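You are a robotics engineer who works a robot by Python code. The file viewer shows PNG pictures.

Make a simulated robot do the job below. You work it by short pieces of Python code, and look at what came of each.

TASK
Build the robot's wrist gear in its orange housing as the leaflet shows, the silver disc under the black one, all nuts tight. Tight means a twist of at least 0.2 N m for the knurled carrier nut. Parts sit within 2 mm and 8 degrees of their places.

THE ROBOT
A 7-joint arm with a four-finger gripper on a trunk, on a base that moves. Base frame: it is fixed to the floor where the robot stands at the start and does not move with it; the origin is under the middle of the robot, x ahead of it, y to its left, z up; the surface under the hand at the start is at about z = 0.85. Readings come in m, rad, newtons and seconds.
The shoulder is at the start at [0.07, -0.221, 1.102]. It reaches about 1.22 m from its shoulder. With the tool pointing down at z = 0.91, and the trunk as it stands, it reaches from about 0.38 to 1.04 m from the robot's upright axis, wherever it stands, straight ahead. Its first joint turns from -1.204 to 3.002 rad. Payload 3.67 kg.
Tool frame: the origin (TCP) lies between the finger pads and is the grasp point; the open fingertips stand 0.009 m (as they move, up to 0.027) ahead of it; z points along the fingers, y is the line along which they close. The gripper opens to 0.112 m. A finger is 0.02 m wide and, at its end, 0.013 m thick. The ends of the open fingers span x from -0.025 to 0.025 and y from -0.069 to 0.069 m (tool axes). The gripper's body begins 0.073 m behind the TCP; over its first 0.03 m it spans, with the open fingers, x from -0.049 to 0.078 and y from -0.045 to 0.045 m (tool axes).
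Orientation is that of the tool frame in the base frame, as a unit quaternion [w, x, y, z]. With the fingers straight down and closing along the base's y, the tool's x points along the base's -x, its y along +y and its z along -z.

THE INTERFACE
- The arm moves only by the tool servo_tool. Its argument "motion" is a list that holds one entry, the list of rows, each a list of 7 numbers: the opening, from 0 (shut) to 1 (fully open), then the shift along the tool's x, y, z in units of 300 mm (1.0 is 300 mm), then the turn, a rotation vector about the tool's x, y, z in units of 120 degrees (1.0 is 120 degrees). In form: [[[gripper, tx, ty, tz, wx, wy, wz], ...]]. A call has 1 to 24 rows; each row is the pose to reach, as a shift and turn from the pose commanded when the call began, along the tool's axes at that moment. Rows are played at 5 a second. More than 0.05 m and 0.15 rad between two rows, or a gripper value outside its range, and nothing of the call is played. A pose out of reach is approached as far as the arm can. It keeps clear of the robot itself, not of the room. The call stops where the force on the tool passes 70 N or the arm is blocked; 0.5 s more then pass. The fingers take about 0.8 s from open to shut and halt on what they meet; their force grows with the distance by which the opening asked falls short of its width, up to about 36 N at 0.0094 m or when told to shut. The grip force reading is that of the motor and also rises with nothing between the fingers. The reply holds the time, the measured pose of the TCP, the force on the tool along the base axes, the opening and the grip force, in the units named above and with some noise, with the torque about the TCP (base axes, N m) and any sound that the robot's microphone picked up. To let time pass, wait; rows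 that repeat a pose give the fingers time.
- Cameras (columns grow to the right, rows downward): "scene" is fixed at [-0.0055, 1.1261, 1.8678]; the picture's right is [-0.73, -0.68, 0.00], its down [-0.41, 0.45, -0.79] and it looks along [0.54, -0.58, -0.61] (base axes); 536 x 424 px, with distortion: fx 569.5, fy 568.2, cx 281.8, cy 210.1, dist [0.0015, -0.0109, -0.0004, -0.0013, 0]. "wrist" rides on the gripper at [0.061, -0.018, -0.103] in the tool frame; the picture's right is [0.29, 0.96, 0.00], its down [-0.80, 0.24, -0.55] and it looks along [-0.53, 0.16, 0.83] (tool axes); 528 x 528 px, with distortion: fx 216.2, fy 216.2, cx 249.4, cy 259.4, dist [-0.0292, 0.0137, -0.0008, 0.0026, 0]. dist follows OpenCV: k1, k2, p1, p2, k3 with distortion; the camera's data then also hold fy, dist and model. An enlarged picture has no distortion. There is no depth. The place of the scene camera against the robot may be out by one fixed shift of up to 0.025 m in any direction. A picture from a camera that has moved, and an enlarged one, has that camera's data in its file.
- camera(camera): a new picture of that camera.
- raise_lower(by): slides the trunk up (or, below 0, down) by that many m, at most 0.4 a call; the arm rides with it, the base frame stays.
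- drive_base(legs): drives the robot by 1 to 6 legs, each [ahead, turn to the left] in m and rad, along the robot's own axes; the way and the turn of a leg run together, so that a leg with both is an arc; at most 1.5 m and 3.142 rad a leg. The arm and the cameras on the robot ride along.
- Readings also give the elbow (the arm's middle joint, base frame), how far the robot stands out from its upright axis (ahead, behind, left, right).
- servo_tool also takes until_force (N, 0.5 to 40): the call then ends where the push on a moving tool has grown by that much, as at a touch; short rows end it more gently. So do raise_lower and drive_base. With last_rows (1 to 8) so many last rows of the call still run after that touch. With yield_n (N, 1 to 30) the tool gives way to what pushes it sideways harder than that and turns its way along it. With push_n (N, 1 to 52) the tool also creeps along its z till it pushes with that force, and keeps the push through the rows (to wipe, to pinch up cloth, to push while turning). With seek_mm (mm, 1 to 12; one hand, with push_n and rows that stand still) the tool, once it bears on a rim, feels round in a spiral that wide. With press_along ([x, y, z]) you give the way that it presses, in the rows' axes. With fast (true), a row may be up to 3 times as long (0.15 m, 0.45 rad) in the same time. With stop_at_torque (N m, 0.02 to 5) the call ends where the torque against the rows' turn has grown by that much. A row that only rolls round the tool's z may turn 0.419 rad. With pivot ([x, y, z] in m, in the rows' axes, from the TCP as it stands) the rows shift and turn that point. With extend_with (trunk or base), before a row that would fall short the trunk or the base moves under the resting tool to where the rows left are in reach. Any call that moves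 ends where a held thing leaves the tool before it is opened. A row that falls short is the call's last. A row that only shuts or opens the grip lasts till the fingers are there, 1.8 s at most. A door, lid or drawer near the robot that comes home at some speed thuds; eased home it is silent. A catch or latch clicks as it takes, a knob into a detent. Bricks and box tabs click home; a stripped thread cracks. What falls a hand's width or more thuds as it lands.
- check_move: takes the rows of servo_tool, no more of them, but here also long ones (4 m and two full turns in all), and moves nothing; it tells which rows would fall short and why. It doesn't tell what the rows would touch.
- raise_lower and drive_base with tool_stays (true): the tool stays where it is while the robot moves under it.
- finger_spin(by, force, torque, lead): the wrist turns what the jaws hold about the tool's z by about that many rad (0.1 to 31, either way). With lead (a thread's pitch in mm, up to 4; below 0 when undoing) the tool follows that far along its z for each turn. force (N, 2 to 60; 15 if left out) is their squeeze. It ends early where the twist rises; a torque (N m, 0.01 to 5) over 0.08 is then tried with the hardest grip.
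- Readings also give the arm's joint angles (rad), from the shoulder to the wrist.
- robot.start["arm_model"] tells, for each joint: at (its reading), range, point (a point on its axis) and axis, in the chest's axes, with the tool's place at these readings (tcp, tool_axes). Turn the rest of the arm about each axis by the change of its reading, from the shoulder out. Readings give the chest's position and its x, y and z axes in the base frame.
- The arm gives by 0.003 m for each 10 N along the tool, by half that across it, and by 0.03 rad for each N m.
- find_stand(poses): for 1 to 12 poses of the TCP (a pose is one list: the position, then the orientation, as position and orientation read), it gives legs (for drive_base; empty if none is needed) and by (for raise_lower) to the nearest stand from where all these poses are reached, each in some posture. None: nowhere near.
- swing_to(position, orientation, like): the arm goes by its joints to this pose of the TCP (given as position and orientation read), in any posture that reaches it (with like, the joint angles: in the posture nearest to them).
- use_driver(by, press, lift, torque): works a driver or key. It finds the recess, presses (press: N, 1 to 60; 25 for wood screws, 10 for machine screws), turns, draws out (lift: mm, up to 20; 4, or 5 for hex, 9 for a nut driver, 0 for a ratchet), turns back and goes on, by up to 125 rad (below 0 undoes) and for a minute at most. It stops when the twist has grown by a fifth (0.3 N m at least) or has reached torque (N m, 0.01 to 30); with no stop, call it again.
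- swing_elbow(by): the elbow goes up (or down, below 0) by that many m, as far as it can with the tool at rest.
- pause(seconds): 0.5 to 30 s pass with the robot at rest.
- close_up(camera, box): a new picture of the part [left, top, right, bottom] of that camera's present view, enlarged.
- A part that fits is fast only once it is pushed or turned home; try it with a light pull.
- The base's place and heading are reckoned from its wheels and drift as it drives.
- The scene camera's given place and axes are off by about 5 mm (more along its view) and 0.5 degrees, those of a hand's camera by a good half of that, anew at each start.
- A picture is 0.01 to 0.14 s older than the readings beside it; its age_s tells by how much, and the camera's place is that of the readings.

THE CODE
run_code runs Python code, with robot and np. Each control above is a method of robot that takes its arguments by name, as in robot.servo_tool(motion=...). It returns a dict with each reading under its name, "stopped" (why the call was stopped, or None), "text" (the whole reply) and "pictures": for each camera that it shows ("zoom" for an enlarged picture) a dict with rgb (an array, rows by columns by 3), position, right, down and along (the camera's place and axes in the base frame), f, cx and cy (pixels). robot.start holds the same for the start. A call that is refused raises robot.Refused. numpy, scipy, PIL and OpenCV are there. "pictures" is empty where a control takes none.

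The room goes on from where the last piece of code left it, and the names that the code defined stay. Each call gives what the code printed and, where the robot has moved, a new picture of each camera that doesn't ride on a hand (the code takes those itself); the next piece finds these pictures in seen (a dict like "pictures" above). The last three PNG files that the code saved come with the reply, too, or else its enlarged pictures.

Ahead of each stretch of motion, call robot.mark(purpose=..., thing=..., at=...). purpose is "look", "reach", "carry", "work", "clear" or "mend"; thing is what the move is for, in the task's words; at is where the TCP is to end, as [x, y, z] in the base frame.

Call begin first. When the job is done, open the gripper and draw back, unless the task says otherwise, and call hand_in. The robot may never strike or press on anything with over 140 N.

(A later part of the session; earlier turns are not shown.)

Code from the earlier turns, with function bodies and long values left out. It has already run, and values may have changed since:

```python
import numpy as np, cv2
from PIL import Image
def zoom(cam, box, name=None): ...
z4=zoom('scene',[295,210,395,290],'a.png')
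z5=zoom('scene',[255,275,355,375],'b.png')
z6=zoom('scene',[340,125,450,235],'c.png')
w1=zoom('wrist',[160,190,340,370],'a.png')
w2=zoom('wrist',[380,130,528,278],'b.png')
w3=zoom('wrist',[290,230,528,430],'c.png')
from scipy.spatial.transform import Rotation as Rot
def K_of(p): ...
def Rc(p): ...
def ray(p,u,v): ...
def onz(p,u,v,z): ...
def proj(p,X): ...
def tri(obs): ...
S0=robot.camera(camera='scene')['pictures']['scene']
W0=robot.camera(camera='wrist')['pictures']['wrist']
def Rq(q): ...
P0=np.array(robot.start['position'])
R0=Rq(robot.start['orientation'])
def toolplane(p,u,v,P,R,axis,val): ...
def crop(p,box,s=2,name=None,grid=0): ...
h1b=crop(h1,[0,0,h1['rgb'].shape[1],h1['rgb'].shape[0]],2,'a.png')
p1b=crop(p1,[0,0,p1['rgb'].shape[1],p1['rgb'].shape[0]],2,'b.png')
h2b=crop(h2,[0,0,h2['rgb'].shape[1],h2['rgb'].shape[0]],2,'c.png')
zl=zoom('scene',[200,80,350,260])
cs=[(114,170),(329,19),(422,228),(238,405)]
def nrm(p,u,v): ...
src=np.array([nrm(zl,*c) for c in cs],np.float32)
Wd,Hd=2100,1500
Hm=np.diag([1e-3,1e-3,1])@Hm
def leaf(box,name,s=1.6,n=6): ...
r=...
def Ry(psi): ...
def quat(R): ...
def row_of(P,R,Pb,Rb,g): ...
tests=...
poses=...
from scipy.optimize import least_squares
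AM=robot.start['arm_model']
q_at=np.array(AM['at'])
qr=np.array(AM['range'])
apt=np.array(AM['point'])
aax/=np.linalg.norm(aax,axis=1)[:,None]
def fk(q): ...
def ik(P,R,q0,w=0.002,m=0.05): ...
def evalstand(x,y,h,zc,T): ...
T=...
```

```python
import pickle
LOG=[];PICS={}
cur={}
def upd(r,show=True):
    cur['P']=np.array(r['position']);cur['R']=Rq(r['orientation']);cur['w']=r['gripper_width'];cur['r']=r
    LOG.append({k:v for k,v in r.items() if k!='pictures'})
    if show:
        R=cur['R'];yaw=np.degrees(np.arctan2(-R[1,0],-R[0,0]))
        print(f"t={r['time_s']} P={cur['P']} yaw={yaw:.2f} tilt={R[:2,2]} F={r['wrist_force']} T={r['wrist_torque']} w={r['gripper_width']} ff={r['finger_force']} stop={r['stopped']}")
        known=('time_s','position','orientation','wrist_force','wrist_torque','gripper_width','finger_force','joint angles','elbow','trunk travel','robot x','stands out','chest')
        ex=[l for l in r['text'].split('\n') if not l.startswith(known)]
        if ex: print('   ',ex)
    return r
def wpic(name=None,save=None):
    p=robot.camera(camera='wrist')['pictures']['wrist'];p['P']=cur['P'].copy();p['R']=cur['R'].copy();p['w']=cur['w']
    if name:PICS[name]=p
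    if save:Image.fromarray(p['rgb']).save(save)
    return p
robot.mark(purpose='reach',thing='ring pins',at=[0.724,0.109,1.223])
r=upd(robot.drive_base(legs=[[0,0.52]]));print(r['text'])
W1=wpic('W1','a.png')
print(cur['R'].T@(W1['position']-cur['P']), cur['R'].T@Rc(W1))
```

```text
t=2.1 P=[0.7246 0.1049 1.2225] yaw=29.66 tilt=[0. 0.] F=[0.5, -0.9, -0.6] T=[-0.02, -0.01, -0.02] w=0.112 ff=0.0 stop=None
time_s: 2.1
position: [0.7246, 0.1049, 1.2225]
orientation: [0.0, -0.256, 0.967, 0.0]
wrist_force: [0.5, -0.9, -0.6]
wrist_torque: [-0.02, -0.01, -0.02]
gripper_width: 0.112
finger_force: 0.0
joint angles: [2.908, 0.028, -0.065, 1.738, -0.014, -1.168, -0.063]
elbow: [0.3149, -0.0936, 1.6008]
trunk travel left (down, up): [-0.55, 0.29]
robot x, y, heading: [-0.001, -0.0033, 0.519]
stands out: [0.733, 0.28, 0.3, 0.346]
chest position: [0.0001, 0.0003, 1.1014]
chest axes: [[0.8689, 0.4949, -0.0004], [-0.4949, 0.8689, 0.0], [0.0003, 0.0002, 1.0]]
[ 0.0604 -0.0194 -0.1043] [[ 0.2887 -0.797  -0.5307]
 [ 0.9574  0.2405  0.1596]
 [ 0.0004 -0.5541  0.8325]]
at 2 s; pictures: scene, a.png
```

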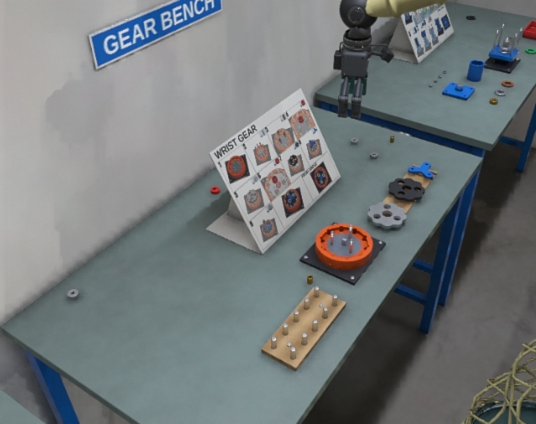

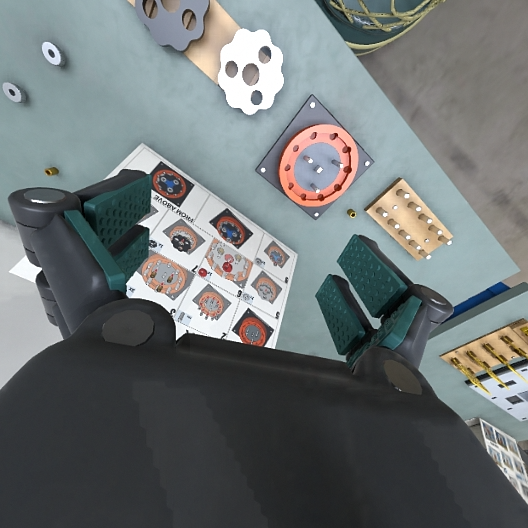

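```python
def wz(box,name=None,save=None,s=1):
    p=zoom('wrist',[int(round(b)) for b in box]);p['P']=cur['P'].copy();p['R']=cur['R'].copy();p['w']=cur['w']
    if s!=1: p=crop(p,[0,0,p['rgb'].shape[1],p['rgb'].shape[0]],s)
    if name:PICS[name]=p
    if save:Image.fromarray(p['rgb']).save(save)
    return p
def sz(box,name=None,save=None,s=1):
    p=zoom('scene',[int(round(b)) for b in box])
    if s!=1: p=crop(p,[0,0,p['rgb'].shape[1],p['rgb'].shape[0]],s)
    if name:PICS[name]=p
    if save:Image.fromarray(p['rgb']).save(save)
    return p
wz([272,118,366,212],'H1','a.png',2)
wz([362,172,456,266],'K1','b.png',2)
wz([205,24,299,118],'D1','c.png',2)
wz([125,0,219,70],'D1b',None,2)
sz([320,45,400,125],'G1',None,2)
for k in ['H1','K1','D1']:print({a:b for a,b in PICS[k].items() if a!='rgb'})
```

```text
{'position': array([0.6817, 0.0581, 1.3268]), 'right': array([-0.7246,  0.6892, -0.0004]), 'down': array([0.5736, 0.6033, 0.5541]), 'along': array([ 0.3822,  0.4013, -0.8325]), 'f': 2397.0, 'cx': -246.7, 'cy': 1581.9, 'age_s': 0.028, 'P': array([0.7246, 0.1049, 1.2225]), 'R': array([[-0.869 , -0.4948,  0.    ],
       [-0.4948,  0.869 ,  0.    ],
       [-0.    ,  0.    , -1.    ]]), 'w': 0.112}
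{'position': array([0.6817, 0.0581, 1.3268]), 'right': array([-0.7246,  0.6892, -0.0004]), 'down': array([0.5736, 0.6033, 0.5541]), 'along': array([ 0.3822,  0.4013, -0.8325]), 'f': 2395.0, 'cx': -1249.9, 'cy': 978.1, 'age_s': 0.028, 'P': array([0.7246, 0.1049, 1.2225]), 'R': array([[-0.869 , -0.4948,  0.    ],
       [-0.4948,  0.869 ,  0.    ],
       [-0.    ,  0.    , -1.    ]]), 'w': 0.112}
{'position': array([0.6817, 0.0581, 1.3268]), 'right': array([-0.7246,  0.6892, -0.0004]), 'down': array([0.5736, 0.6033, 0.5541]), 'along': array([ 0.3822,  0.4013, -0.8325]), 'f': 2378.0, 'cx': 506.7, 'cy': 2624.3, 'age_s': 0.028, 'P': array([0.7246, 0.1049, 1.2225]), 'R': array([[-0.869 , -0.4948,  0.    ],
       [-0.4948,  0.869 ,  0.    ],
       [-0.    ,  0.    , -1.    ]]), 'w': 0.112}
at 2 s; pictures: a.png, b.png, c.png
```

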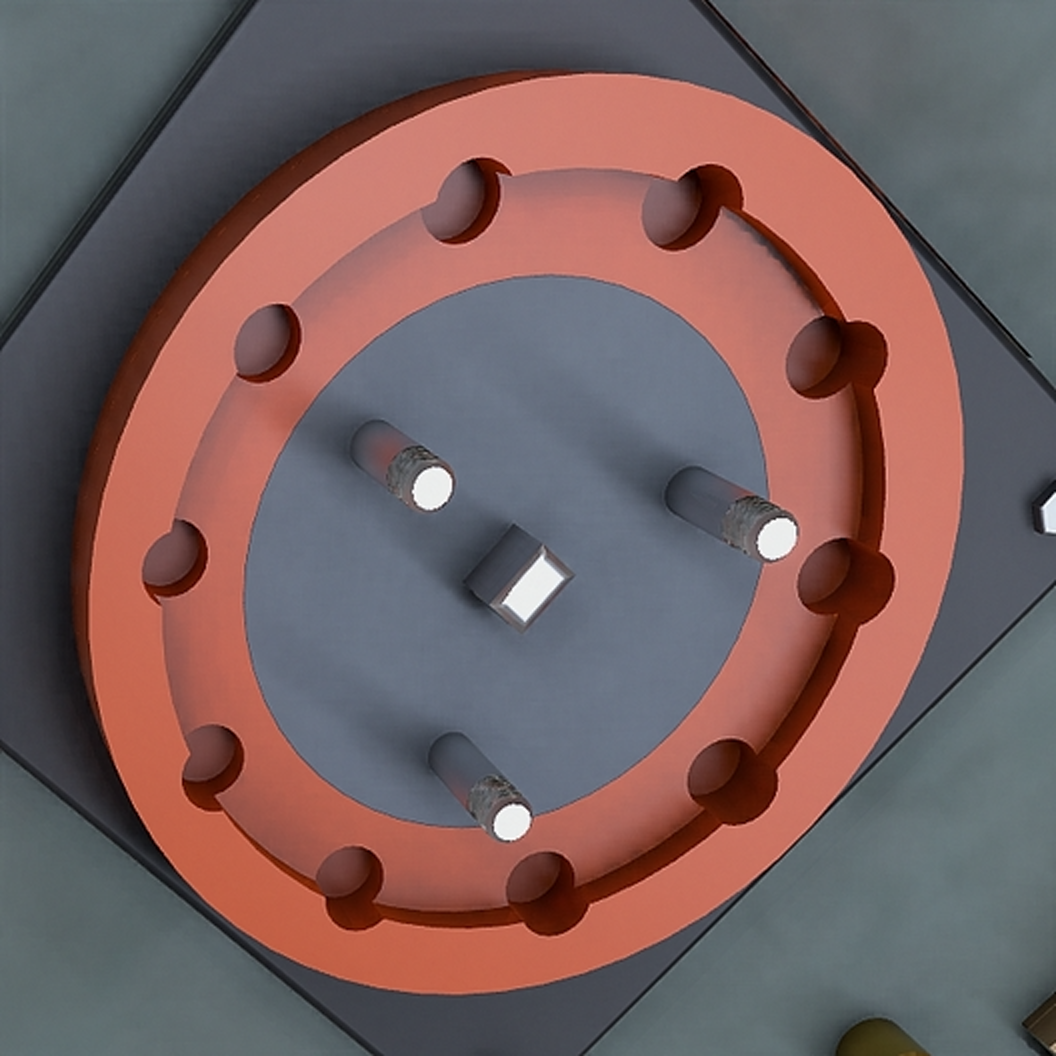

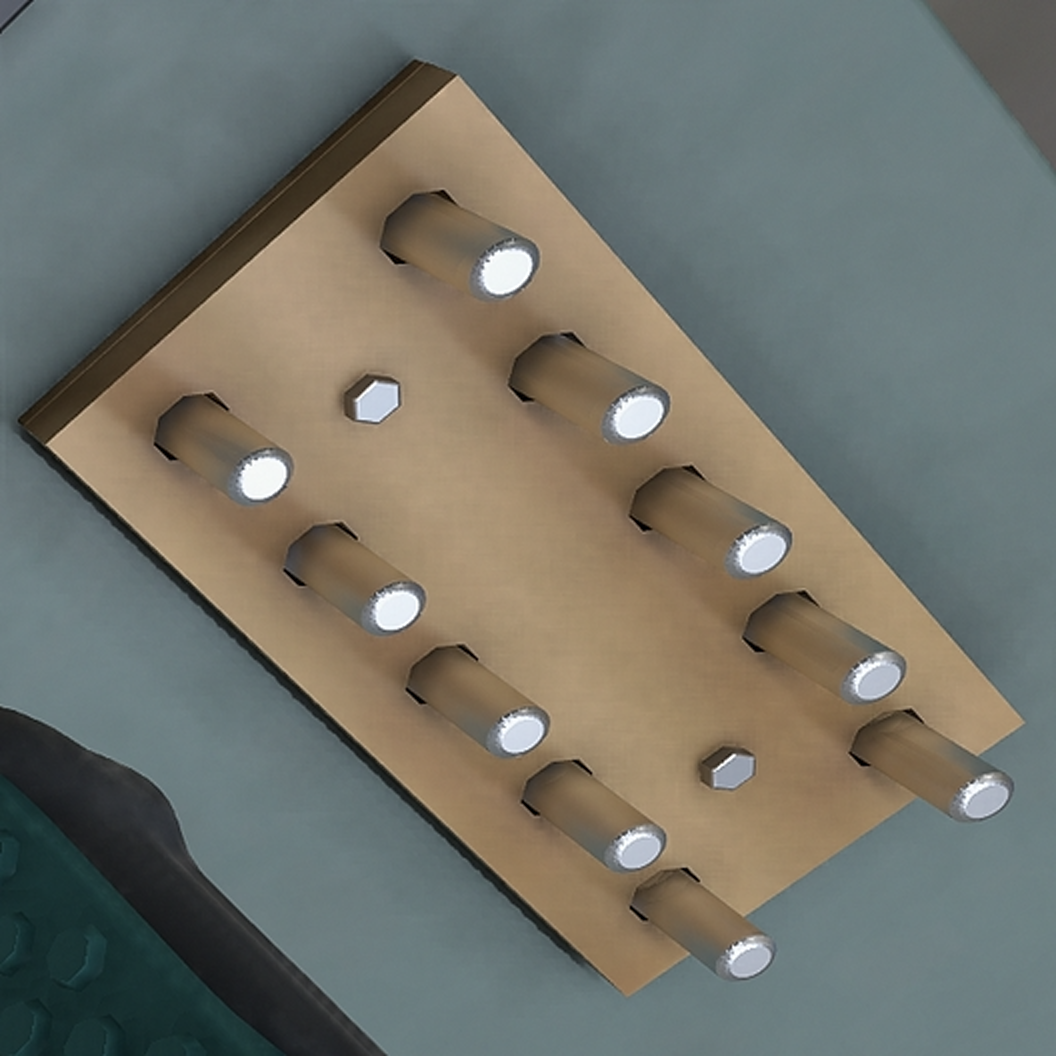

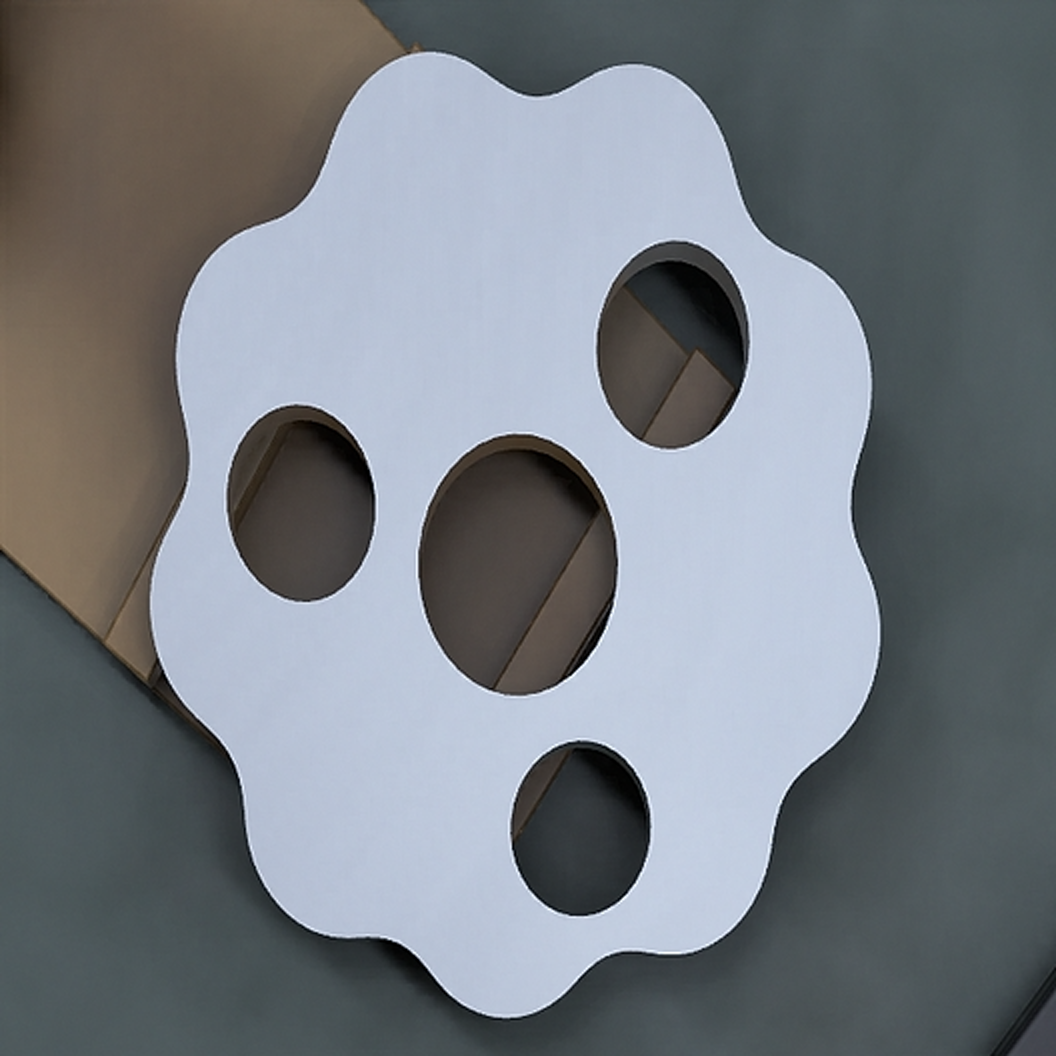

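```python
from scipy.spatial.transform import Slerp
from scipy.interpolate import PchipInterpolator
a_=np.arctan2(0.0184,0.061)
al=np.array([-0.5537*np.cos(a_),0.5537*np.sin(a_),np.sqrt(1-0.5537**2)]);ri=np.array([np.sin(a_),np.cos(a_),0]);RM=np.stack([ri,np.cross(al,ri),al],1);TM=np.array([0.061,-0.0184,-0.1035])
def orth(M):
    u,s,v=np.linalg.svd(M);return u@v
def toolpose(p):
    R=orth(Rc(p))@RM.T;return np.array(p['position'])-R@TM,R
def yaw_of(R): return np.degrees(np.arctan2(-R[1,0],-R[0,0]))
def meas():
    p=robot.camera(camera='wrist')['pictures']['wrist'];return toolpose(p)
cmd={}
cmd['P'],cmd['R']=meas();cmd['g']=0.112
print(cmd, yaw_of(cmd['R']))
def send(poses,**kw):
    rows=[row_of(P,R,cmd['P'],cmd['R'],min(1,max(0,g/0.112))) for P,R,g in poses]
    r=upd(robot.servo_tool(motion=[rows],**kw))
    mP,mR=meas()
    cmd['g']=poses[-1][2]
    if r['stopped'] or kw.get('push_n') or kw.get('yield_n'):
        cmd['P'],cmd['R']=mP,mR
    else:
        cmd['P'],cmd['R']=np.array(poses[-1][0],float),poses[-1][1]
    cur['mP'],cur['mR']=mP,mR
    print('   meas',mP,'yaw %.2f'%yaw_of(mR),'tilt',mR[:2,2],'| meas-cmd mm',np.round(1000*(mP-cmd['P']),2),'q',r['joint angles'])
    return r
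def path(wps,v=0.04,wmax=0.135,nmin=2,rad=0.03):
    """wps: list of (P,R,g); straight pieces with rounded corners, eased in and out"""
    W=[(cmd['P'],cmd['R'],cmd['g'])]+[(np.array(P,float),R,g) for P,R,g in wps]
    X=[np.r_[P,Rot.from_matrix(R@cmd['R'].T).as_rotvec(),g] for P,R,g in W]
    for i in range(1,len(X)):
        if np.linalg.norm(X[i][3:6]-X[i-1][3:6])>np.pi:
            n=np.linalg.norm(X[i][3:6]);X[i][3:6]*=(n-2*np.pi)/n
    D=[X[0]]
    for i in range(1,len(X)-1):
        la=np.linalg.norm((X[i]-X[i-1])[:3]);lb=np.linalg.norm((X[i+1]-X[i])[:3])
        a=X[i]+(X[i-1]-X[i])*min(0.5,rad/max(la,1e-6));b=X[i]+(X[i+1]-X[i])*min(0.5,rad/max(lb,1e-6))
        for t in np.linspace(0,1,12):D.append((1-t)**2*a+2*t*(1-t)*X[i]+t*t*b)
    D.append(X[-1]);D=np.array(D);d=np.diff(D,axis=0)
    c=np.maximum(np.maximum(np.linalg.norm(d[:,:3],axis=1)/v,np.linalg.norm(d[:,3:6],axis=1)/wmax),np.abs(d[:,6])/0.03)+1e-9
    s=np.r_[0,np.cumsum(c)];L=s[-1]
    n=min(24,max(nmin,int(np.ceil(L+2.0))))
    t=np.arange(n)+0.5;vel=np.minimum(1,np.minimum(t/1.6,(n-t)/2.4));u=np.cumsum(vel)/vel.sum()*L
    out=[]
    for x in u:
        y=np.array([np.interp(x,s,D[:,k]) for k in range(7)])
        out.append((y[:3],Rot.from_rotvec(y[3:6]).as_matrix()@cmd['R'],y[6]))
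    return out
def go(wps,v=0.04,rad=0.03,**kw): return send(path(wps,v=v,rad=rad),**kw)
robot.mark(purpose='reach',thing='ring pins',at=[0.65,0.23,1.06])
go([([0.65,0.23,1.06],Ry(9),0.112)])
W2=wpic('W2','a.png')
```

```text
{'P': array([0.7257, 0.1043, 1.2233]), 'R': array([[-0.8691, -0.4947,  0.0006],
       [-0.4947,  0.8691,  0.0001],
       [-0.0006, -0.0002, -1.    ]]), 'g': 0.112} 29.64705046245588
t=4.8 P=[0.6491 0.2303 1.0592] yaw=8.95 tilt=[0.0017 0.0041] F=[0.5, 0.7, -0.9] T=[0.02, 0.0, 0.0] w=0.112 ff=0.2 stop=None
    ["joints allow a turn about the tool's z of: [0.175, -4.363]"]
   meas [0.6494 0.2312 1.0606] yaw 8.95 tilt [0.0032 0.0031] | meas-cmd mm [-0.57  1.18  0.57] q [2.775, -0.206, 0.04, 1.902, 0.234, -0.869, 0.323]
at 5 s; pictures: scene, a.png
```

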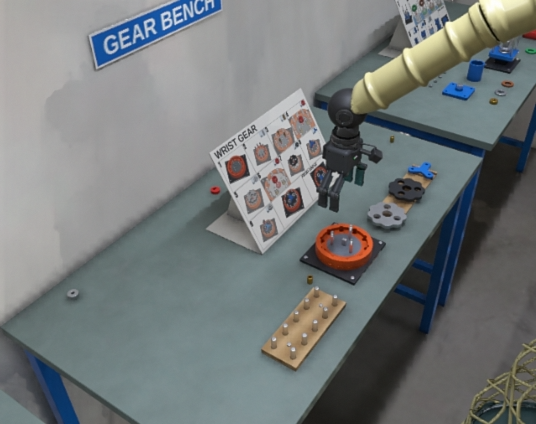

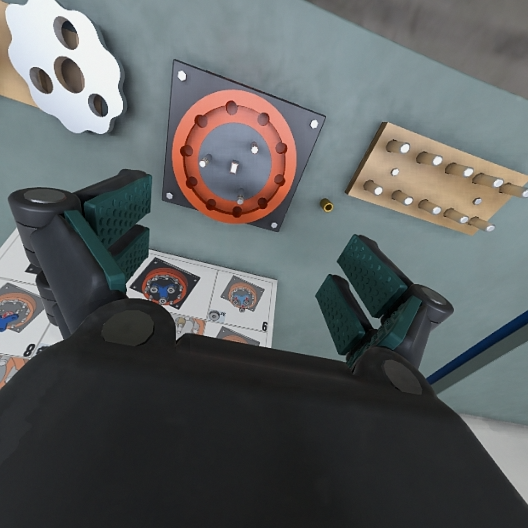

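```python
wz([165,86,305,226],'H2','a.png',2)
wz([340,100,528,260],'K2','b.png',2)
wz([0,0,140,140],'D2',None,2)
wz([300,180,352,232],'B2',None,1)
for dpsi in [-20,-40,-72,60,110]:
    n=int(abs(dpsi)/8)+1
    rows=[row_of(cmd['P'],Ry(9+dpsi*(i+1)/n),cmd['P'],cmd['R'],1) for i in range(n)]
    print(dpsi,robot.check_move(motion=[rows])['text'])
print(cur['r']['text'])
```

```text
-20 every row is in reach
-40 every row is in reach
-72 every row is in reach
60 every row is in reach
110 every row is in reach
time_s: 4.8
position: [0.6491, 0.2303, 1.0592]
orientation: [0.001, -0.078, 0.997, 0.002]
wrist_force: [0.5, 0.7, -0.9]
wrist_torque: [0.02, 0.0, 0.0]
gripper_width: 0.112
finger_force: 0.2
joint angles: [2.775, -0.206, 0.04, 1.902, 0.234, -0.869, 0.323]
elbow: [0.3069, 0.0446, 1.5632]
joints allow a turn about the tool's z of: [0.175, -4.363]
trunk travel left (down, up): [-0.55, 0.29]
robot x, y, heading: [-0.001, -0.0034, 0.517]
stands out: [0.733, 0.28, 0.3, 0.301]
chest position: [-0.0003, 0.0001, 1.1014]
chest axes: [[0.8694, 0.4942, 0.0], [-0.4942, 0.8694, 0.0], [0.0, 0.0, 1.0]]
at 5 s; pictures: scene, a.png, b.png
```

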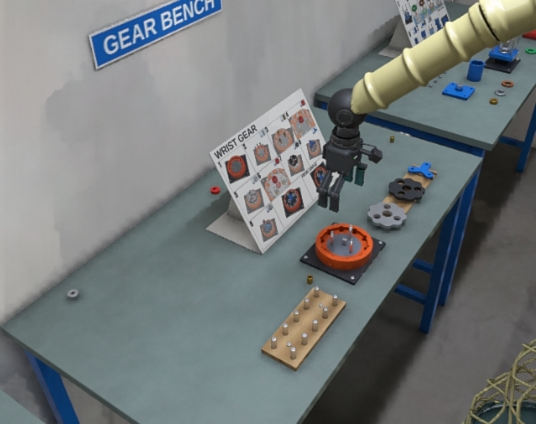

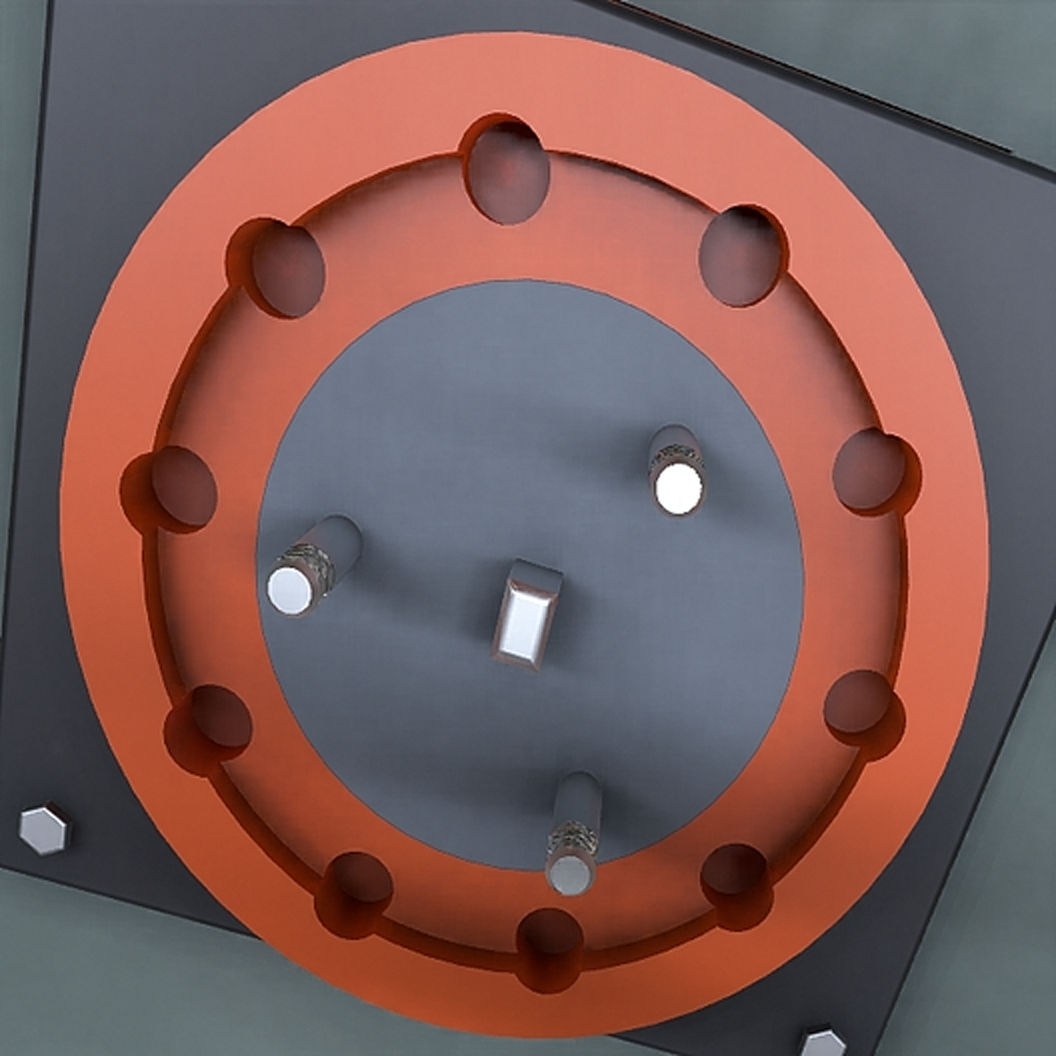

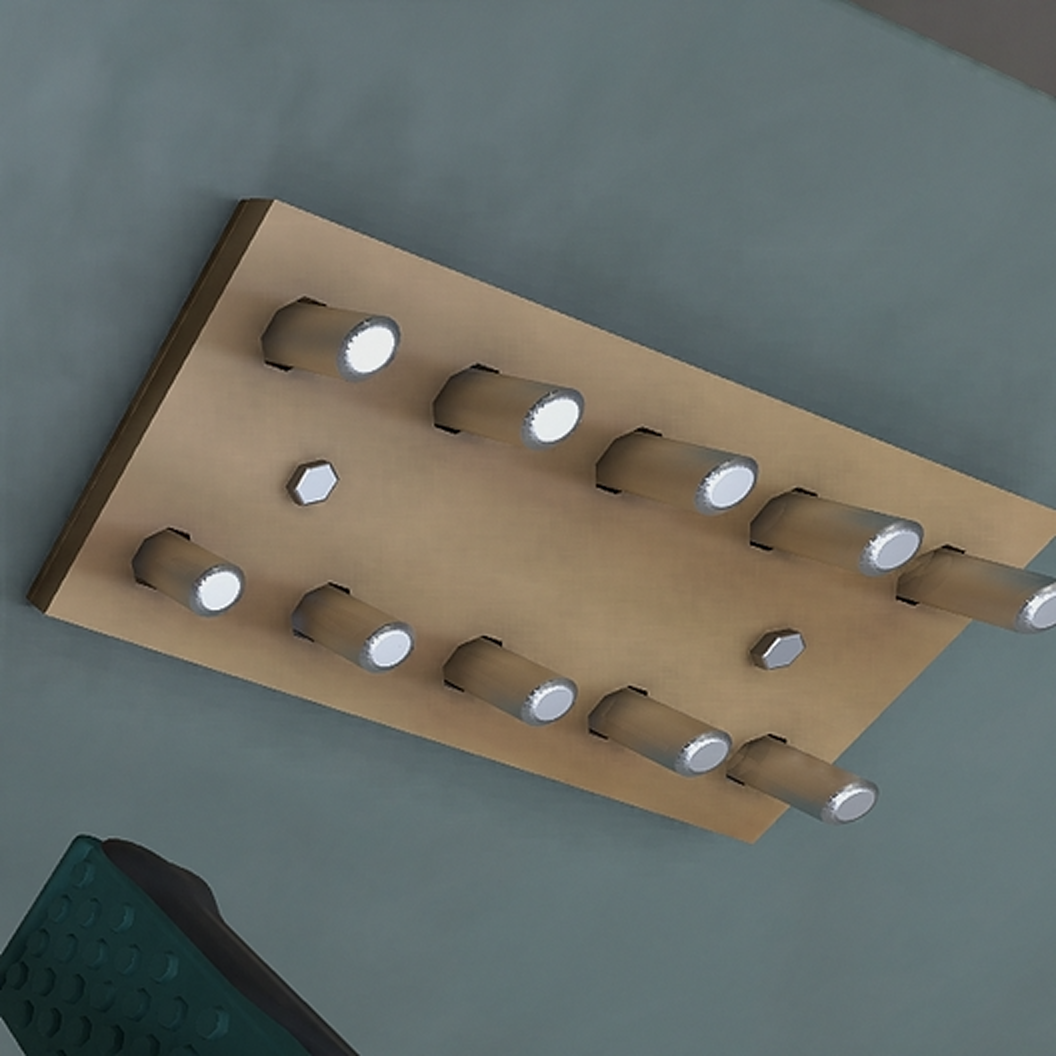

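```python
wz([75,165,175,265],'FL','a.png',2)
wz([305,228,415,338],'FR','b.png',2)
```

```text
at 5 s; pictures: a.png, b.png
```

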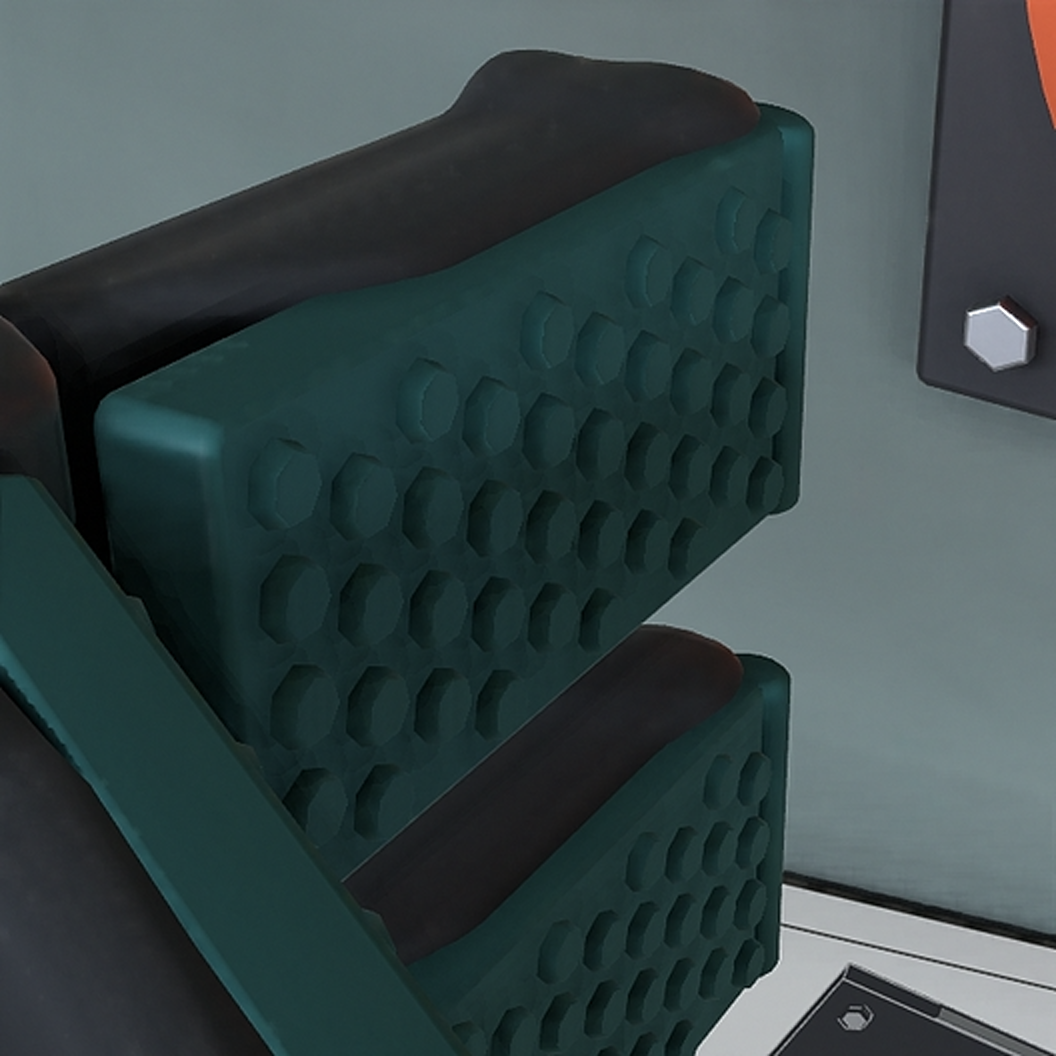

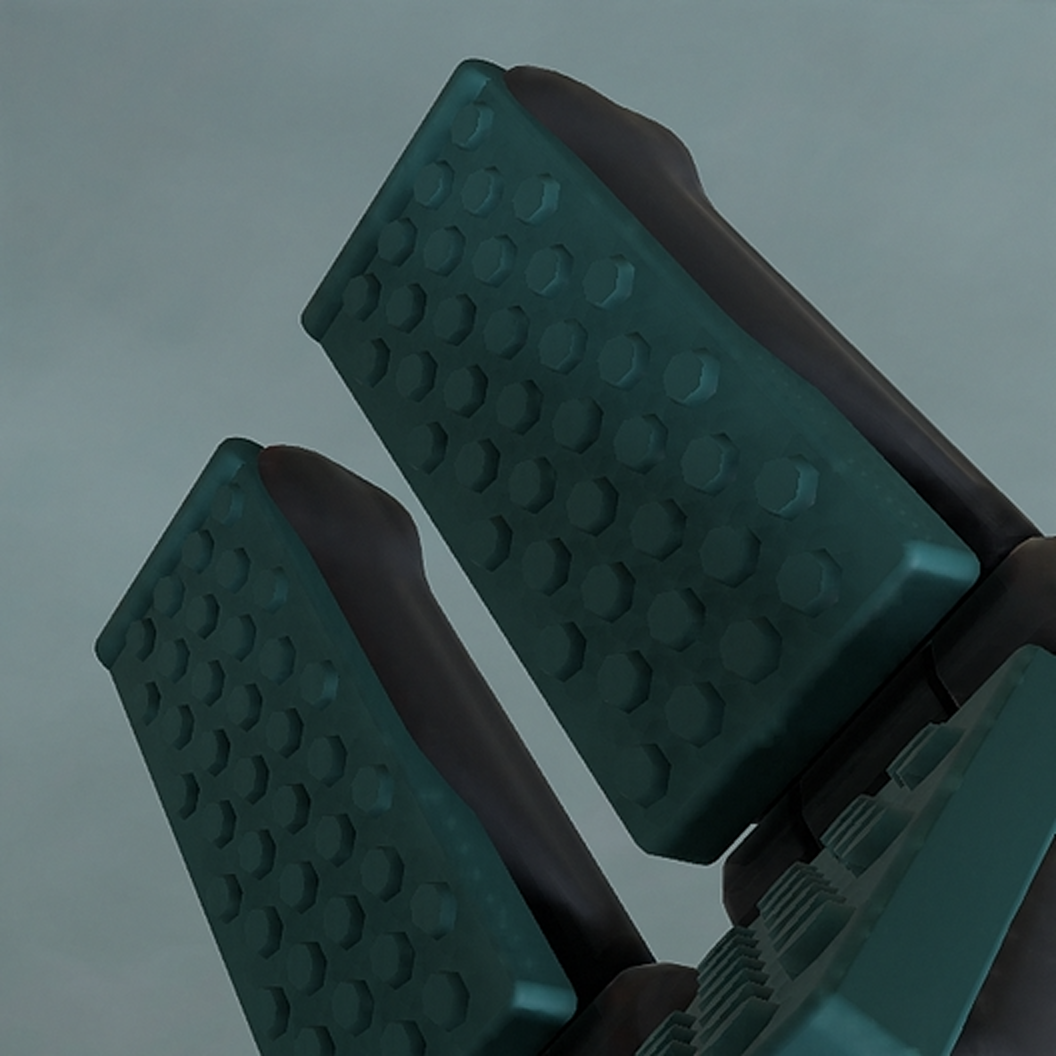

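```python
FO=[]  # (pic, side, finger, row, col, u, v)
for fing,rowi,pts in [(1,1,[(469,124),(432,184),(396,239),(358,296)]),(-1,1,[(229,502),(197,550),(168,596),(139,638)]),(1,10,[(806,582),(750,648),(695,712),(641,774)]),(1,9,[(785,485),(728,554),(677,617),(624,681)]),(1,2,[(483,189),(443,249),(405,305),(367,362)])]:
    for c,uv in enumerate(pts):FO.append(('FR',1,fing,rowi,c,*uv))
for fing,rowi,pts in [(1,1,[(771,239),(768,325),(766,405),(764,483)]),(-1,1,[(757,775),(754,837),(752,900),(748,962)]),(1,10,[(285,483),(295,600),(305,707),(316,807)]),(1,2,[(735,220),(733,308),(730,397),(728,478)]),(1,9,[(365,497),(370,604),(378,704),(385,798)])]:
    for c,uv in enumerate(pts):FO.append(('FL',-1,fing,rowi,c,*uv))
def pj(p,c): return np.stack([p['f']*c[...,0]/c[...,2]+p['cx'],p['f']*c[...,1]/c[...,2]+p['cy']],-1)
def finger_res(m,fp):
    Rm=Rot.from_rotvec(m[3:]).as_matrix()@RM;tm=TM+m[:3]
    x0,d,z1,dz,pitch,dy,yp=fp;out=[]
    for k,s,fg,rw,c,u,v in FO:
        X=np.array([fg*pitch/2+s*x0*(1 if rw%2 else -1)+d*(1.5-c),s*(yp+dy*(rw-1)/9),z1-dz*(rw-1)])
        out+=list((pj(PICS[k],(X-tm)@Rm)-[u,v])/2.5)
    return np.r_[out,(yp-0.056)/0.0005,(pitch-0.03)/0.0005]
s=least_squares(lambda x:np.r_[finger_res(x[:6],x[6:]),x[:3]/0.003,x[3:6]/0.005],np.r_[np.zeros(6),0.001,0.004,0.004,0.004,0.03,0,0.056],x_scale=1e-3)
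print(s.x*1000, np.sqrt(np.mean(s.fun**2)));print(np.sqrt(np.diag(np.linalg.inv(s.jac.T@s.jac)))*1000)
```

```text
[ 0.2716  1.8055 -0.      1.37    0.4286  4.3324  1.0133  4.1796  2.8801  4.1866 29.7654  0.9228 56.131 ] 0.5306830340236027
[0.5367 0.2763 3.     1.5523 2.573  0.9457 0.0219 0.0377 3.1194 0.0388 0.2397 0.1269 0.4373]
at 5 s; pictures: none, as the robot has not moved
```

```python
PICS.update(z4=z4,z5=z5,z6=z6,h1b=h1b,p1b=p1b,h2b=h2b,w1=w1,w2=w2)
SCENE={'z4','z5','z6','h1b','p1b','G1'};PRE={'h2b','w1','w2'}
OB=[]
def add(k,d):
    for n,uv in d.items():OB.append((k,n,*uv))
add('H1',dict(Bt=(432,487),Ct=(777,537),At=(512,821),sh=(533,588)))
add('H2',dict(Bt=(290,590),Ct=(679,488),At=(571,874),sh=(526,622),b3=(43,830)))
add('h1b',dict(At=(357,221),Bt=(617,134),Ct=(627,332),sh=(526,325),b1=(1029,369)))
add('h2b',dict(Ct=(874,513),Bt=(516,627),At=(645,794),sh=(567,599),b1=(272,133)))
add('K1',dict(f1=(505,268),f2=(637,415),f3=(761,549),f4=(877,679),f5=(983,798),k1=(263,476),k2=(395,608),k3=(521,732),k4=(638,849),k5=(749,957),rb1=(375,399),rb2=(731,769)))
add('K2',dict(f1=(370,347),f2=(554,417),f3=(729,485),f4=(893,547),k1=(218,590),k2=(389,647),k3=(550,701),k4=(706,751),k5=(852,803),rb1=(315,482),rb2=(781,649)))
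add('z5',dict(f1=(394,91),f2=(353,142),f3=(311,196),f4=(266,251),f5=(219,312),k1=(317,54),k2=(275,104),k3=(231,156),k4=(184,210),k5=(136,267),rb1=(334,126),rb2=(201,290)))
add('p1b',dict(k5=(265,347),k4=(434,146),f5=(552,500),f4=(718,293),f3=(876,94),rb2=(490,427)))
add('z6',dict(nA=(187,111),nB=(112,56),bR=(257,45)));add('w1',dict(nA=(266,138),nB=(204,224),bR=(118,116)))
OB=[o for o in OB if o[1]!='b3']
CAL=dict(m=s.x[:6].copy(),fp=s.x[6:].copy(),sc=np.zeros(6),pre=np.zeros(3))
def campose(k,p,m,sc,pre,dv=None):
    if k in SCENE or 'P' not in p and k not in PRE:
        return np.array(p['position'])+sc[:3],Rot.from_rotvec(sc[3:]).as_matrix()@orth(Rc(p))
    P,R=toolpose(p)
    if dv is not None:P=P+dv[:3];R=Rot.from_rotvec(dv[3:]).as_matrix()@R
    o=P+R@(TM+m[:3]);Rr=R@Rot.from_rotvec(m[3:]).as_matrix()@RM
    if k in PRE:
        Z=Rot.from_rotvec([0,0,pre[2]]).as_matrix();o=Z@o+[pre[0],pre[1],0];Rr=Z@Rr
    return o,Rr
def fixed(p,k=''):
    q=dict(p);o,R=campose(k,p,CAL['m'],CAL['sc'],CAL['pre']);q['position']=o;q['right'],q['down'],q['along']=R.T;return q
def bundle(sig=1.5,sp=0.0003,sr=0.001):
    names=sorted({o[1] for o in OB});keys=sorted({o[0] for o in OB})
    views=sorted({tuple(PICS[k]['position']) for k in keys if k not in SCENE})
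    X0=np.array([tri([(fixed(PICS[k],k),u,v) for k,n,u,v in OB if n==nm])[0] for nm in names])
    nv=len(views)
    def f(x):
        m,fp,sc,pre=x[:6],x[6:13],x[13:19],x[19:22];dv=x[22:22+6*nv].reshape(-1,6);X=x[22+6*nv:].reshape(-1,3)
        out=[finger_res(m,fp),m[:3]/0.003,m[3:]/0.005,sc[:3]/0.015,sc[3:]/0.009,pre/[0.003,0.003,0.01],(dv[:,:3]/sp).ravel(),(dv[:,3:]/sr).ravel()]
        for k in keys:
            p=PICS[k];o,R=campose(k,p,m,sc,pre,None if k in SCENE else dv[views.index(tuple(p['position']))])
            ob=[(names.index(n),u,v) for kk,n,u,v in OB if kk==k];ob=np.array(ob)
            out.append(((pj(p,(X[ob[:,0].astype(int)]-o)@R)-ob[:,1:])/sig).ravel())
        return np.concatenate(out)
    s=least_squares(f,np.r_[CAL['m'],CAL['fp'],CAL['sc'],CAL['pre'],np.zeros(6*nv),X0.ravel()],x_scale=1e-3)
    x=s.x;sd=np.sqrt(np.diag(np.linalg.inv(s.jac.T@s.jac)))
    CAL.update(m=x[:6],fp=x[6:13],sc=x[13:19],pre=x[19:22])
    print('rms',np.sqrt(np.mean(s.fun**2)),'max',np.abs(s.fun).max());print('m',x[:6]*1e3,sd[:6]*1e3);print('sc',x[13:19]*1e3,sd[13:19]*1e3);print('pre',x[19:22]*1e3);print('dv',x[22:22+6*nv].reshape(-1,6)*1e3)
    return dict(zip(names,x[22+6*nv:].reshape(-1,3))),dict(zip(names,sd[22+6*nv:].reshape(-1,3)))
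PT,SD=bundle()
for n in PT:print(n,PT[n],SD[n]*1e3)
```

```text
rms 0.4549333623553799 max 1.3554657884989183
m [ 0.3307  1.8821  0.1043  1.8571 -0.3471  4.5745] [0.515  0.2383 2.9512 1.2179 1.9282 0.7769]
sc [20.332  10.4879  2.9345 11.04    4.2595 -7.6275] [5.5942 5.3968 6.6673 4.2865 5.1346 1.6038]
pre [-0.5575 -3.8027 -4.6059]
dv [[-0.023  -0.0177  0.0794  0.0926  0.015  -0.371 ]
 [-0.0054 -0.0381 -0.0734 -0.6564 -0.2152  0.2582]
 [ 0.0204  0.0515 -0.0072  0.0564  0.0054  0.2901]]
At [0.6701 0.2306 0.9223] [0.6008 0.4842 3.0784]
Bt [0.65   0.1786 0.9222] [0.5962 0.449  3.0703]
Ct [0.615  0.2221 0.9223] [0.5982 0.4574 3.0719]
b1 [0.5893 0.1222 0.8627] [0.726  0.6169 3.1346]
bR [ 0.8618 -0.342   0.8721] [2.1448 1.9855 5.0132]
f1 [0.5427 0.3783 0.8893] [0.7168 0.8703 3.19  ]
f2 [0.5359 0.423  0.8897] [0.7362 1.0006 3.1924]
f3 [0.5291 0.4674 0.8903] [0.7368 1.0135 3.1498]
f4 [0.5222 0.5123 0.8903] [0.7637 1.1521 3.1641]
f5 [0.5155 0.557  0.8902] [0.7976 1.2839 3.1909]
k1 [0.5926 0.3856 0.8902] [0.6735 0.8799 3.1823]
k2 [0.5857 0.4305 0.89  ] [0.6901 1.0086 3.1881]
k3 [0.5788 0.4751 0.8901] [0.71   1.1406 3.1946]
k4 [0.5719 0.5199 0.8904] [0.7207 1.1625 3.1651]
k5 [0.565  0.5646 0.8904] [0.7485 1.3052 3.1812]
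nA [ 0.8516 -0.222   0.8646] [1.7545 1.5484 4.3243]
nB [ 0.9521 -0.2512  0.8646] [2.2416 1.7979 4.68  ]
rb1 [0.5644 0.4037 0.8658] [0.7226 0.9343 3.2139]
rb2 [0.5436 0.5389 0.8661] [0.7718 1.2141 3.1967]
sh [0.6447 0.2105 0.8987] [0.6216 0.4792 3.09  ]
at 5 s; pictures: none, as the robot has not moved
```

```python
from scipy.ndimage import map_coordinates, gaussian_filter
def edges(p,curve,search=8,thr=3,sig=1.0):
    """curve: Nx3 points (dense, ordered) + tangents by neighbours; returns sub-pixel edge points"""
    im=gaussian_filter(p['rgb'].astype(float),(sig,sig,0))
    uv=proj(p,curve[:,0]);t=proj(p,curve[:,1])-uv;t/=np.linalg.norm(t,axis=1)[:,None];n=np.c_[t[:,1],-t[:,0]]
    s=np.arange(-search,search+0.01,0.25);Q=uv[:,None]+s[None,:,None]*n[:,None]
    V=np.stack([map_coordinates(im[...,c],[Q[...,1],Q[...,0]],order=1,mode='nearest') for c in range(3)],-1)
    G=np.linalg.norm(V[:,4:]-V[:,:-4],axis=-1);i=G.argmax(1);g=G.max(1);ss=s[2:-2]
    h,w=im.shape[:2]
    ok=(g>thr)&(i>1)&(i<len(ss)-2)&(uv[:,0]>search)&(uv[:,0]<w-search)&(uv[:,1]>search)&(uv[:,1]<h-search)
    return (uv+ss[i][:,None]*n)[ok],ok
def circ(c,r,a0=0,a1=360,n=90):
    a=np.radians(np.linspace(a0,a1,n,endpoint=False))
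    f=lambda a:np.c_[c[0]+r*np.cos(a),c[1]+r*np.sin(a),np.full(len(a),c[2])]
    return np.stack([f(a),f(a+0.01)],1)
def back(p,uv,z):
    d=np.c_[(uv[:,0]-p['cx'])/p['f'],(uv[:,1]-p['cy'])/p['f'],np.ones(len(uv))]@Rc(p).T;o=np.array(p['position'])
    return o+d*((z-o[2])/d[:,2])[:,None]
def draw(p,curves,name,pts=None):
    im=p['rgb'].copy()
    for c in curves:
        for u,v in proj(p,c):
            if abs(u)<5000 and abs(v)<5000:cv2.circle(im,(int(round(u)),int(round(v))),1,(0,255,0),-1)
    if pts is not None:
        for u,v in pts:cv2.circle(im,(int(round(u)),int(round(v))),1,(255,255,0),-1)
    Image.fromarray(im).save(name)
F={k:fixed(PICS[k],k) for k in ['H1','H2','h1b','h2b','p1b','K1','K2','z4','z6','D1','D2']}
for n,obs in dict(Bb=[('H1',376,447),('H2',337,542),('h1b',604,308),('h2b',333,549)],Cb=[('H1',692,493),('H2',675,454),('h1b',612,508),('h2b',655,443)]).items():
    print(n,tri([(F[k],u,v) for k,u,v in obs]))
C=(PT['At']+PT['Bt']+PT['Ct'])/3
for z in [0.88,0.885,0.89]:
    print(z,[np.round(np.linalg.norm(onz(F['H2'],u,v,z)[:2]-C[:2]),4) for u,v in [(60,520),(510,31),(988,580),(560,1038)]],[np.round(np.linalg.norm(onz(F['h1b'],u,v,z)[:2]-C[:2]),4) for u,v in [(127,355),(500,110),(921,390),(560,638)]])
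for z in [0.877]:
    print([np.round(np.linalg.norm(onz(F['H2'],u,v,z)[:2]-C[:2]),4) for u,v in [(258,540),(520,279),(804,590)]])
    for u,v in [(508,170),(289,268),(741,256),(872,472),(185,487),(549,937),(549,170),(467,170)]:
        X=onz(F['H2'],u,v,z)-C;print(np.hypot(*X[:2]),np.degrees(np.arctan2(X[1],X[0])))
print('rack corner top',tri([(F['K1'],459,76),(F['K2'],275,200)]),'bottom',tri([(F['K1'],416,60),(F['K2'],238,203)]))
print('rack corner top',tri([(F['K1'],626,996),(F['K2'],752,843),(F['p1b'],81,500)]))
X=tri([(F['K1'],626,996),(F['K2'],752,843),(F['p1b'],81,500)])[0]
for z in [0.849,0.85,0.851,0.852]:print(z,proj(F['p1b'],[X[0],X[1],z]))
```

```text
Bb (array([0.6499, 0.1789, 0.8803]), [0.0002723020336434973, 0.0003673655473458667, 0.000931939129475822, 0.0006645060054311928])
Cb (array([0.6151, 0.2225, 0.88  ]), [0.00020587651709990412, 0.0002580144232250019, 0.0007643818837586911, 0.0006440608570599286])
0.88 [np.float64(0.0761), np.float64(0.074), np.float64(0.0751), np.float64(0.0779)] [np.float64(0.0735), np.float64(0.0847), np.float64(0.0753), np.float64(0.0641)]
0.885 [np.float64(0.0746), np.float64(0.0736), np.float64(0.0741), np.float64(0.0757)] [np.float64(0.0731), np.float64(0.0787), np.float64(0.0741), np.float64(0.0694)]
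0.89 [np.float64(0.0731), np.float64(0.0732), np.float64(0.0732), np.float64(0.0734)] [np.float64(0.0732), np.float64(0.0726), np.float64(0.0734), np.float64(0.0747)]
[np.float64(0.0453), np.float64(0.0448), np.float64(0.0453)]
0.05825433017079336 -153.29126707431098
0.057815608327104306 -117.58693260365014
0.05811399827852712 170.6702539939221
0.05824105586603873 134.32183353135244
0.05753934481517905 -81.35813670142444
0.05880747449494471 26.439779759486502
0.058432877552333215 -159.17712441149547
0.05869053678507633 -147.43121455881635
rack corner top (array([0.5272, 0.3539, 0.8656]), [7.418308040582432e-05, 7.418308040610215e-05]) bottom (array([0.5287, 0.352 , 0.8556]), [0.00015951078736956315, 0.00015951078736961286])
rack corner top (array([0.5819, 0.5878, 0.8628]), [0.00034151833711307223, 0.0002931013414511997, 0.0005391216717233083])
0.849 [[ 80.2639 556.8514]]
0.85 [[ 80.0836 552.6359]]
0.851 [[ 79.9032 548.4163]]
0.852 [[ 79.7225 544.1924]]
at 5 s; pictures: none, as the robot has not moved
```

```python
HM=dict(cx=C[0],cy=C[1],a0=-81.4,zf=0.880,zr=0.890,Ro=0.0732,Rp=0.0445,Rh=0.0574,rh=0.0063)
HK=list(HM)
def hcircles(h):
    c=np.array([h['cx'],h['cy']]);out={'rim':(np.r_[c,h['zr']],h['Ro'],0,360,120),'plate':(np.r_[c,h['zf']],h['Rp'],0,360,90)}
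    for k in range(10):
        a=h['a0']+36*k;ck=c+h['Rh']*np.array([np.cos(np.radians(a)),np.sin(np.radians(a))])
        out[f'hi{k}']=(np.r_[ck,h['zf']],h['rh'],a+105,a+255,16)
        out[f'ho{k}']=(np.r_[ck,h['zr']],h['rh'],a-65,a+65,14)
    return out
EO=[]
def get_housing_edges(keys,search=7,only=None):
    out=[]
    for k in keys:
        p=fixed(PICS[k],k)
        for n,(c,r,a0,a1,N) in hcircles(HM).items():
            if only and not n.startswith(only):continue
            uv,ok=edges(p,circ(c,r,a0,a1,N),search)
            if len(uv):out.append((k,n,uv))
    return out
def bundle2(sig=1.5,sp=0.0003,sr=0.001,se=2.5):
    names=sorted({o[1] for o in OB});keys=sorted({o[0] for o in OB}|{e[0] for e in EO})
    views=sorted({tuple(PICS[k]['position']) for k in keys if k not in SCENE})
    X0=np.array([PT[nm] if nm in PT else tri([(fixed(PICS[k],k),u,v) for k,n,u,v in OB if n==nm])[0] for nm in names])
    nv=len(views);nh=len(HK);i0=22+nh
    obk={k:np.array([(names.index(n),u,v) for kk,n,u,v in OB if kk==k]) for k in keys}
    def f(x):
        m,fp,sc,pre=x[:6],x[6:13],x[13:19],x[19:22];h=dict(zip(HK,x[22:i0]));h['a0']*=100;dv=x[i0:i0+6*nv].reshape(-1,6);X=x[i0+6*nv:].reshape(-1,3)
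        out=[finger_res(m,fp),m[:3]/0.003,m[3:]/0.005,sc[:3]/0.015,sc[3:]/0.009,pre/[0.003,0.003,0.01],(dv[:,:3]/sp).ravel(),(dv[:,3:]/sr).ravel()]
        hc=hcircles(h)
        for k in keys:
            p=PICS[k];o,R=campose(k,p,m,sc,pre,None if k in SCENE else dv[views.index(tuple(p['position']))])
            ob=obk[k]
            if len(ob):out.append(((pj(p,(X[ob[:,0].astype(int)]-o)@R)-ob[:,1:])/sig).ravel())
            for kk,n,uv in EO:
                if kk!=k:continue
                c,r=hc[n][:2];d=np.c_[(uv[:,0]-p['cx'])/p['f'],(uv[:,1]-p['cy'])/p['f'],np.ones(len(uv))]@R.T;t=(c[2]-o[2])/d[:,2]
                e=(np.linalg.norm(o[:2]+d[:,:2]*t[:,None]-c[:2],axis=1)-r)*p['f']/t
                out.append(e/np.sqrt(1+(e/1.5)**2)**0.75/se)
        g=lambda n:X[names.index(n)]
        out.append([(np.linalg.norm(g('f1')-g('f5'))-0.18)/0.0004,(np.linalg.norm(g('k1')-g('k5'))-0.18)/0.0004])
        out.append([(g(a)[2]-g('k1')[2])/0.0001 for a in ['k2','k3','k4','k5','f1','f2','f3','f4','f5']]+[(g(a)[2]-g('At')[2])/0.0001 for a in ['Bt','Ct']])
        return np.concatenate(out)
    h0=np.array([HM[k]/(100 if k=='a0' else 1) for k in HK])
    s=least_squares(f,np.r_[CAL['m'],CAL['fp'],CAL['sc'],CAL['pre'],h0,np.zeros(6*nv),X0.ravel()],x_scale=1e-3,max_nfev=15)
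    x=s.x;sd=np.sqrt(np.diag(np.linalg.inv(s.jac.T@s.jac)))
    CAL.update(m=x[:6],fp=x[6:13],sc=x[13:19],pre=x[19:22]);HM.update(zip(HK,x[22:i0]));HM['a0']*=100
    print('rms',np.sqrt(np.mean(s.fun**2)),'max',np.abs(s.fun).max());print('m',x[:6]*1e3,sd[:6]*1e3);print('sc',x[13:19]*1e3,sd[13:19]*1e3);print('dv',x[i0:i0+6*nv].reshape(-1,6)*1e3)
    print({k:round(float(v),5) for k,v in HM.items()},sd[22:i0]*1e3)
    PT.update(zip(names,x[i0+6*nv:].reshape(-1,3)))
for srch in (9,4):
    EO=get_housing_edges(['H1','H2','h1b','h2b'],srch);bundle2()
for n in PT:print(n,PT[n])
draw(fixed(PICS['H1'],'H1'),[circ(*v)[:,0] for v in hcircles(HM).values()],'a.png')
draw(fixed(PICS['h1b'],'h1b'),[circ(*v)[:,0] for v in hcircles(HM).values()],'b.png')
```

```text
rms 0.25044191020381634 max 1.674756784213841
m [-0.0299  2.1267  0.1112  3.127   1.7852  5.3042] [0.4612 0.1706 2.9421 0.7182 0.9494 0.5462]
sc [20.7121  2.526   4.543  15.0728  4.1676 -6.1711] [1.5982 1.6225 3.3809 0.91   0.8165 0.9496]
dv [[ 0.0183 -0.213   0.0466 -0.2366  0.3216 -0.6658]
 [-0.0054 -0.0214 -0.057  -0.9742 -0.2541  0.1339]
 [-0.0207  0.2337  0.0089  0.3804  0.0812  0.5643]]
{'cx': 0.64488, 'cy': 0.20998, 'a0': -81.30936, 'zf': 0.88002, 'zr': 0.89002, 'Ro': 0.07321, 'Rp': 0.04507, 'Rh': 0.05811, 'rh': 0.00635} [0.5071 0.3748 0.557  3.0034 3.0006 0.1026 0.0668 0.0815 0.0167]
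rms 0.23308137578867208 max 1.6756427700282919
m [-0.023   2.1141  0.1211  3.0552  1.7712  5.2651] [0.4633 0.1737 2.9422 0.7453 1.0436 0.5567]
sc [20.7381  2.5952  4.774  15.0808  4.3192 -6.129 ] [1.5923 1.6182 3.3822 0.9019 0.8026 0.9516]
dv [[ 0.0127 -0.2079  0.0662 -0.2984  0.324  -0.6678]
 [-0.0054 -0.0222 -0.0796 -0.8462 -0.2646  0.1399]
 [-0.0152  0.2293  0.0118  0.3537  0.0746  0.5561]]
{'cx': 0.64487, 'cy': 0.20998, 'a0': -81.3025, 'zf': 0.88003, 'zr': 0.89002, 'Ro': 0.07321, 'Rp': 0.04506, 'Rh': 0.05812, 'rh': 0.00635} [0.5148 0.3766 0.5566 3.0037 3.0008 0.1028 0.0673 0.0816 0.0171]
At [0.6698 0.23   0.923 ]
Bt [0.6497 0.1783 0.923 ]
Ct [0.6149 0.2216 0.923 ]
b1 [0.5892 0.1224 0.8637]
bR [ 0.8621 -0.3409  0.8704]
f1 [0.5431 0.3766 0.8913]
f2 [0.5363 0.4212 0.8913]
f3 [0.5294 0.4656 0.8913]
f4 [0.5226 0.5103 0.8913]
f5 [0.516  0.5547 0.8913]
k1 [0.5926 0.3843 0.8913]
k2 [0.5858 0.4287 0.8913]
k3 [0.5789 0.4732 0.8913]
k4 [0.5721 0.5178 0.8914]
k5 [0.5653 0.5623 0.8913]
nA [ 0.8514 -0.2207  0.8637]
nB [ 0.952  -0.25    0.8635]
rb1 [0.5645 0.4023 0.8669]
rb2 [0.5439 0.5368 0.8672]
sh [0.6444 0.21   0.8995]
at 5 s; pictures: a.png, b.png
```

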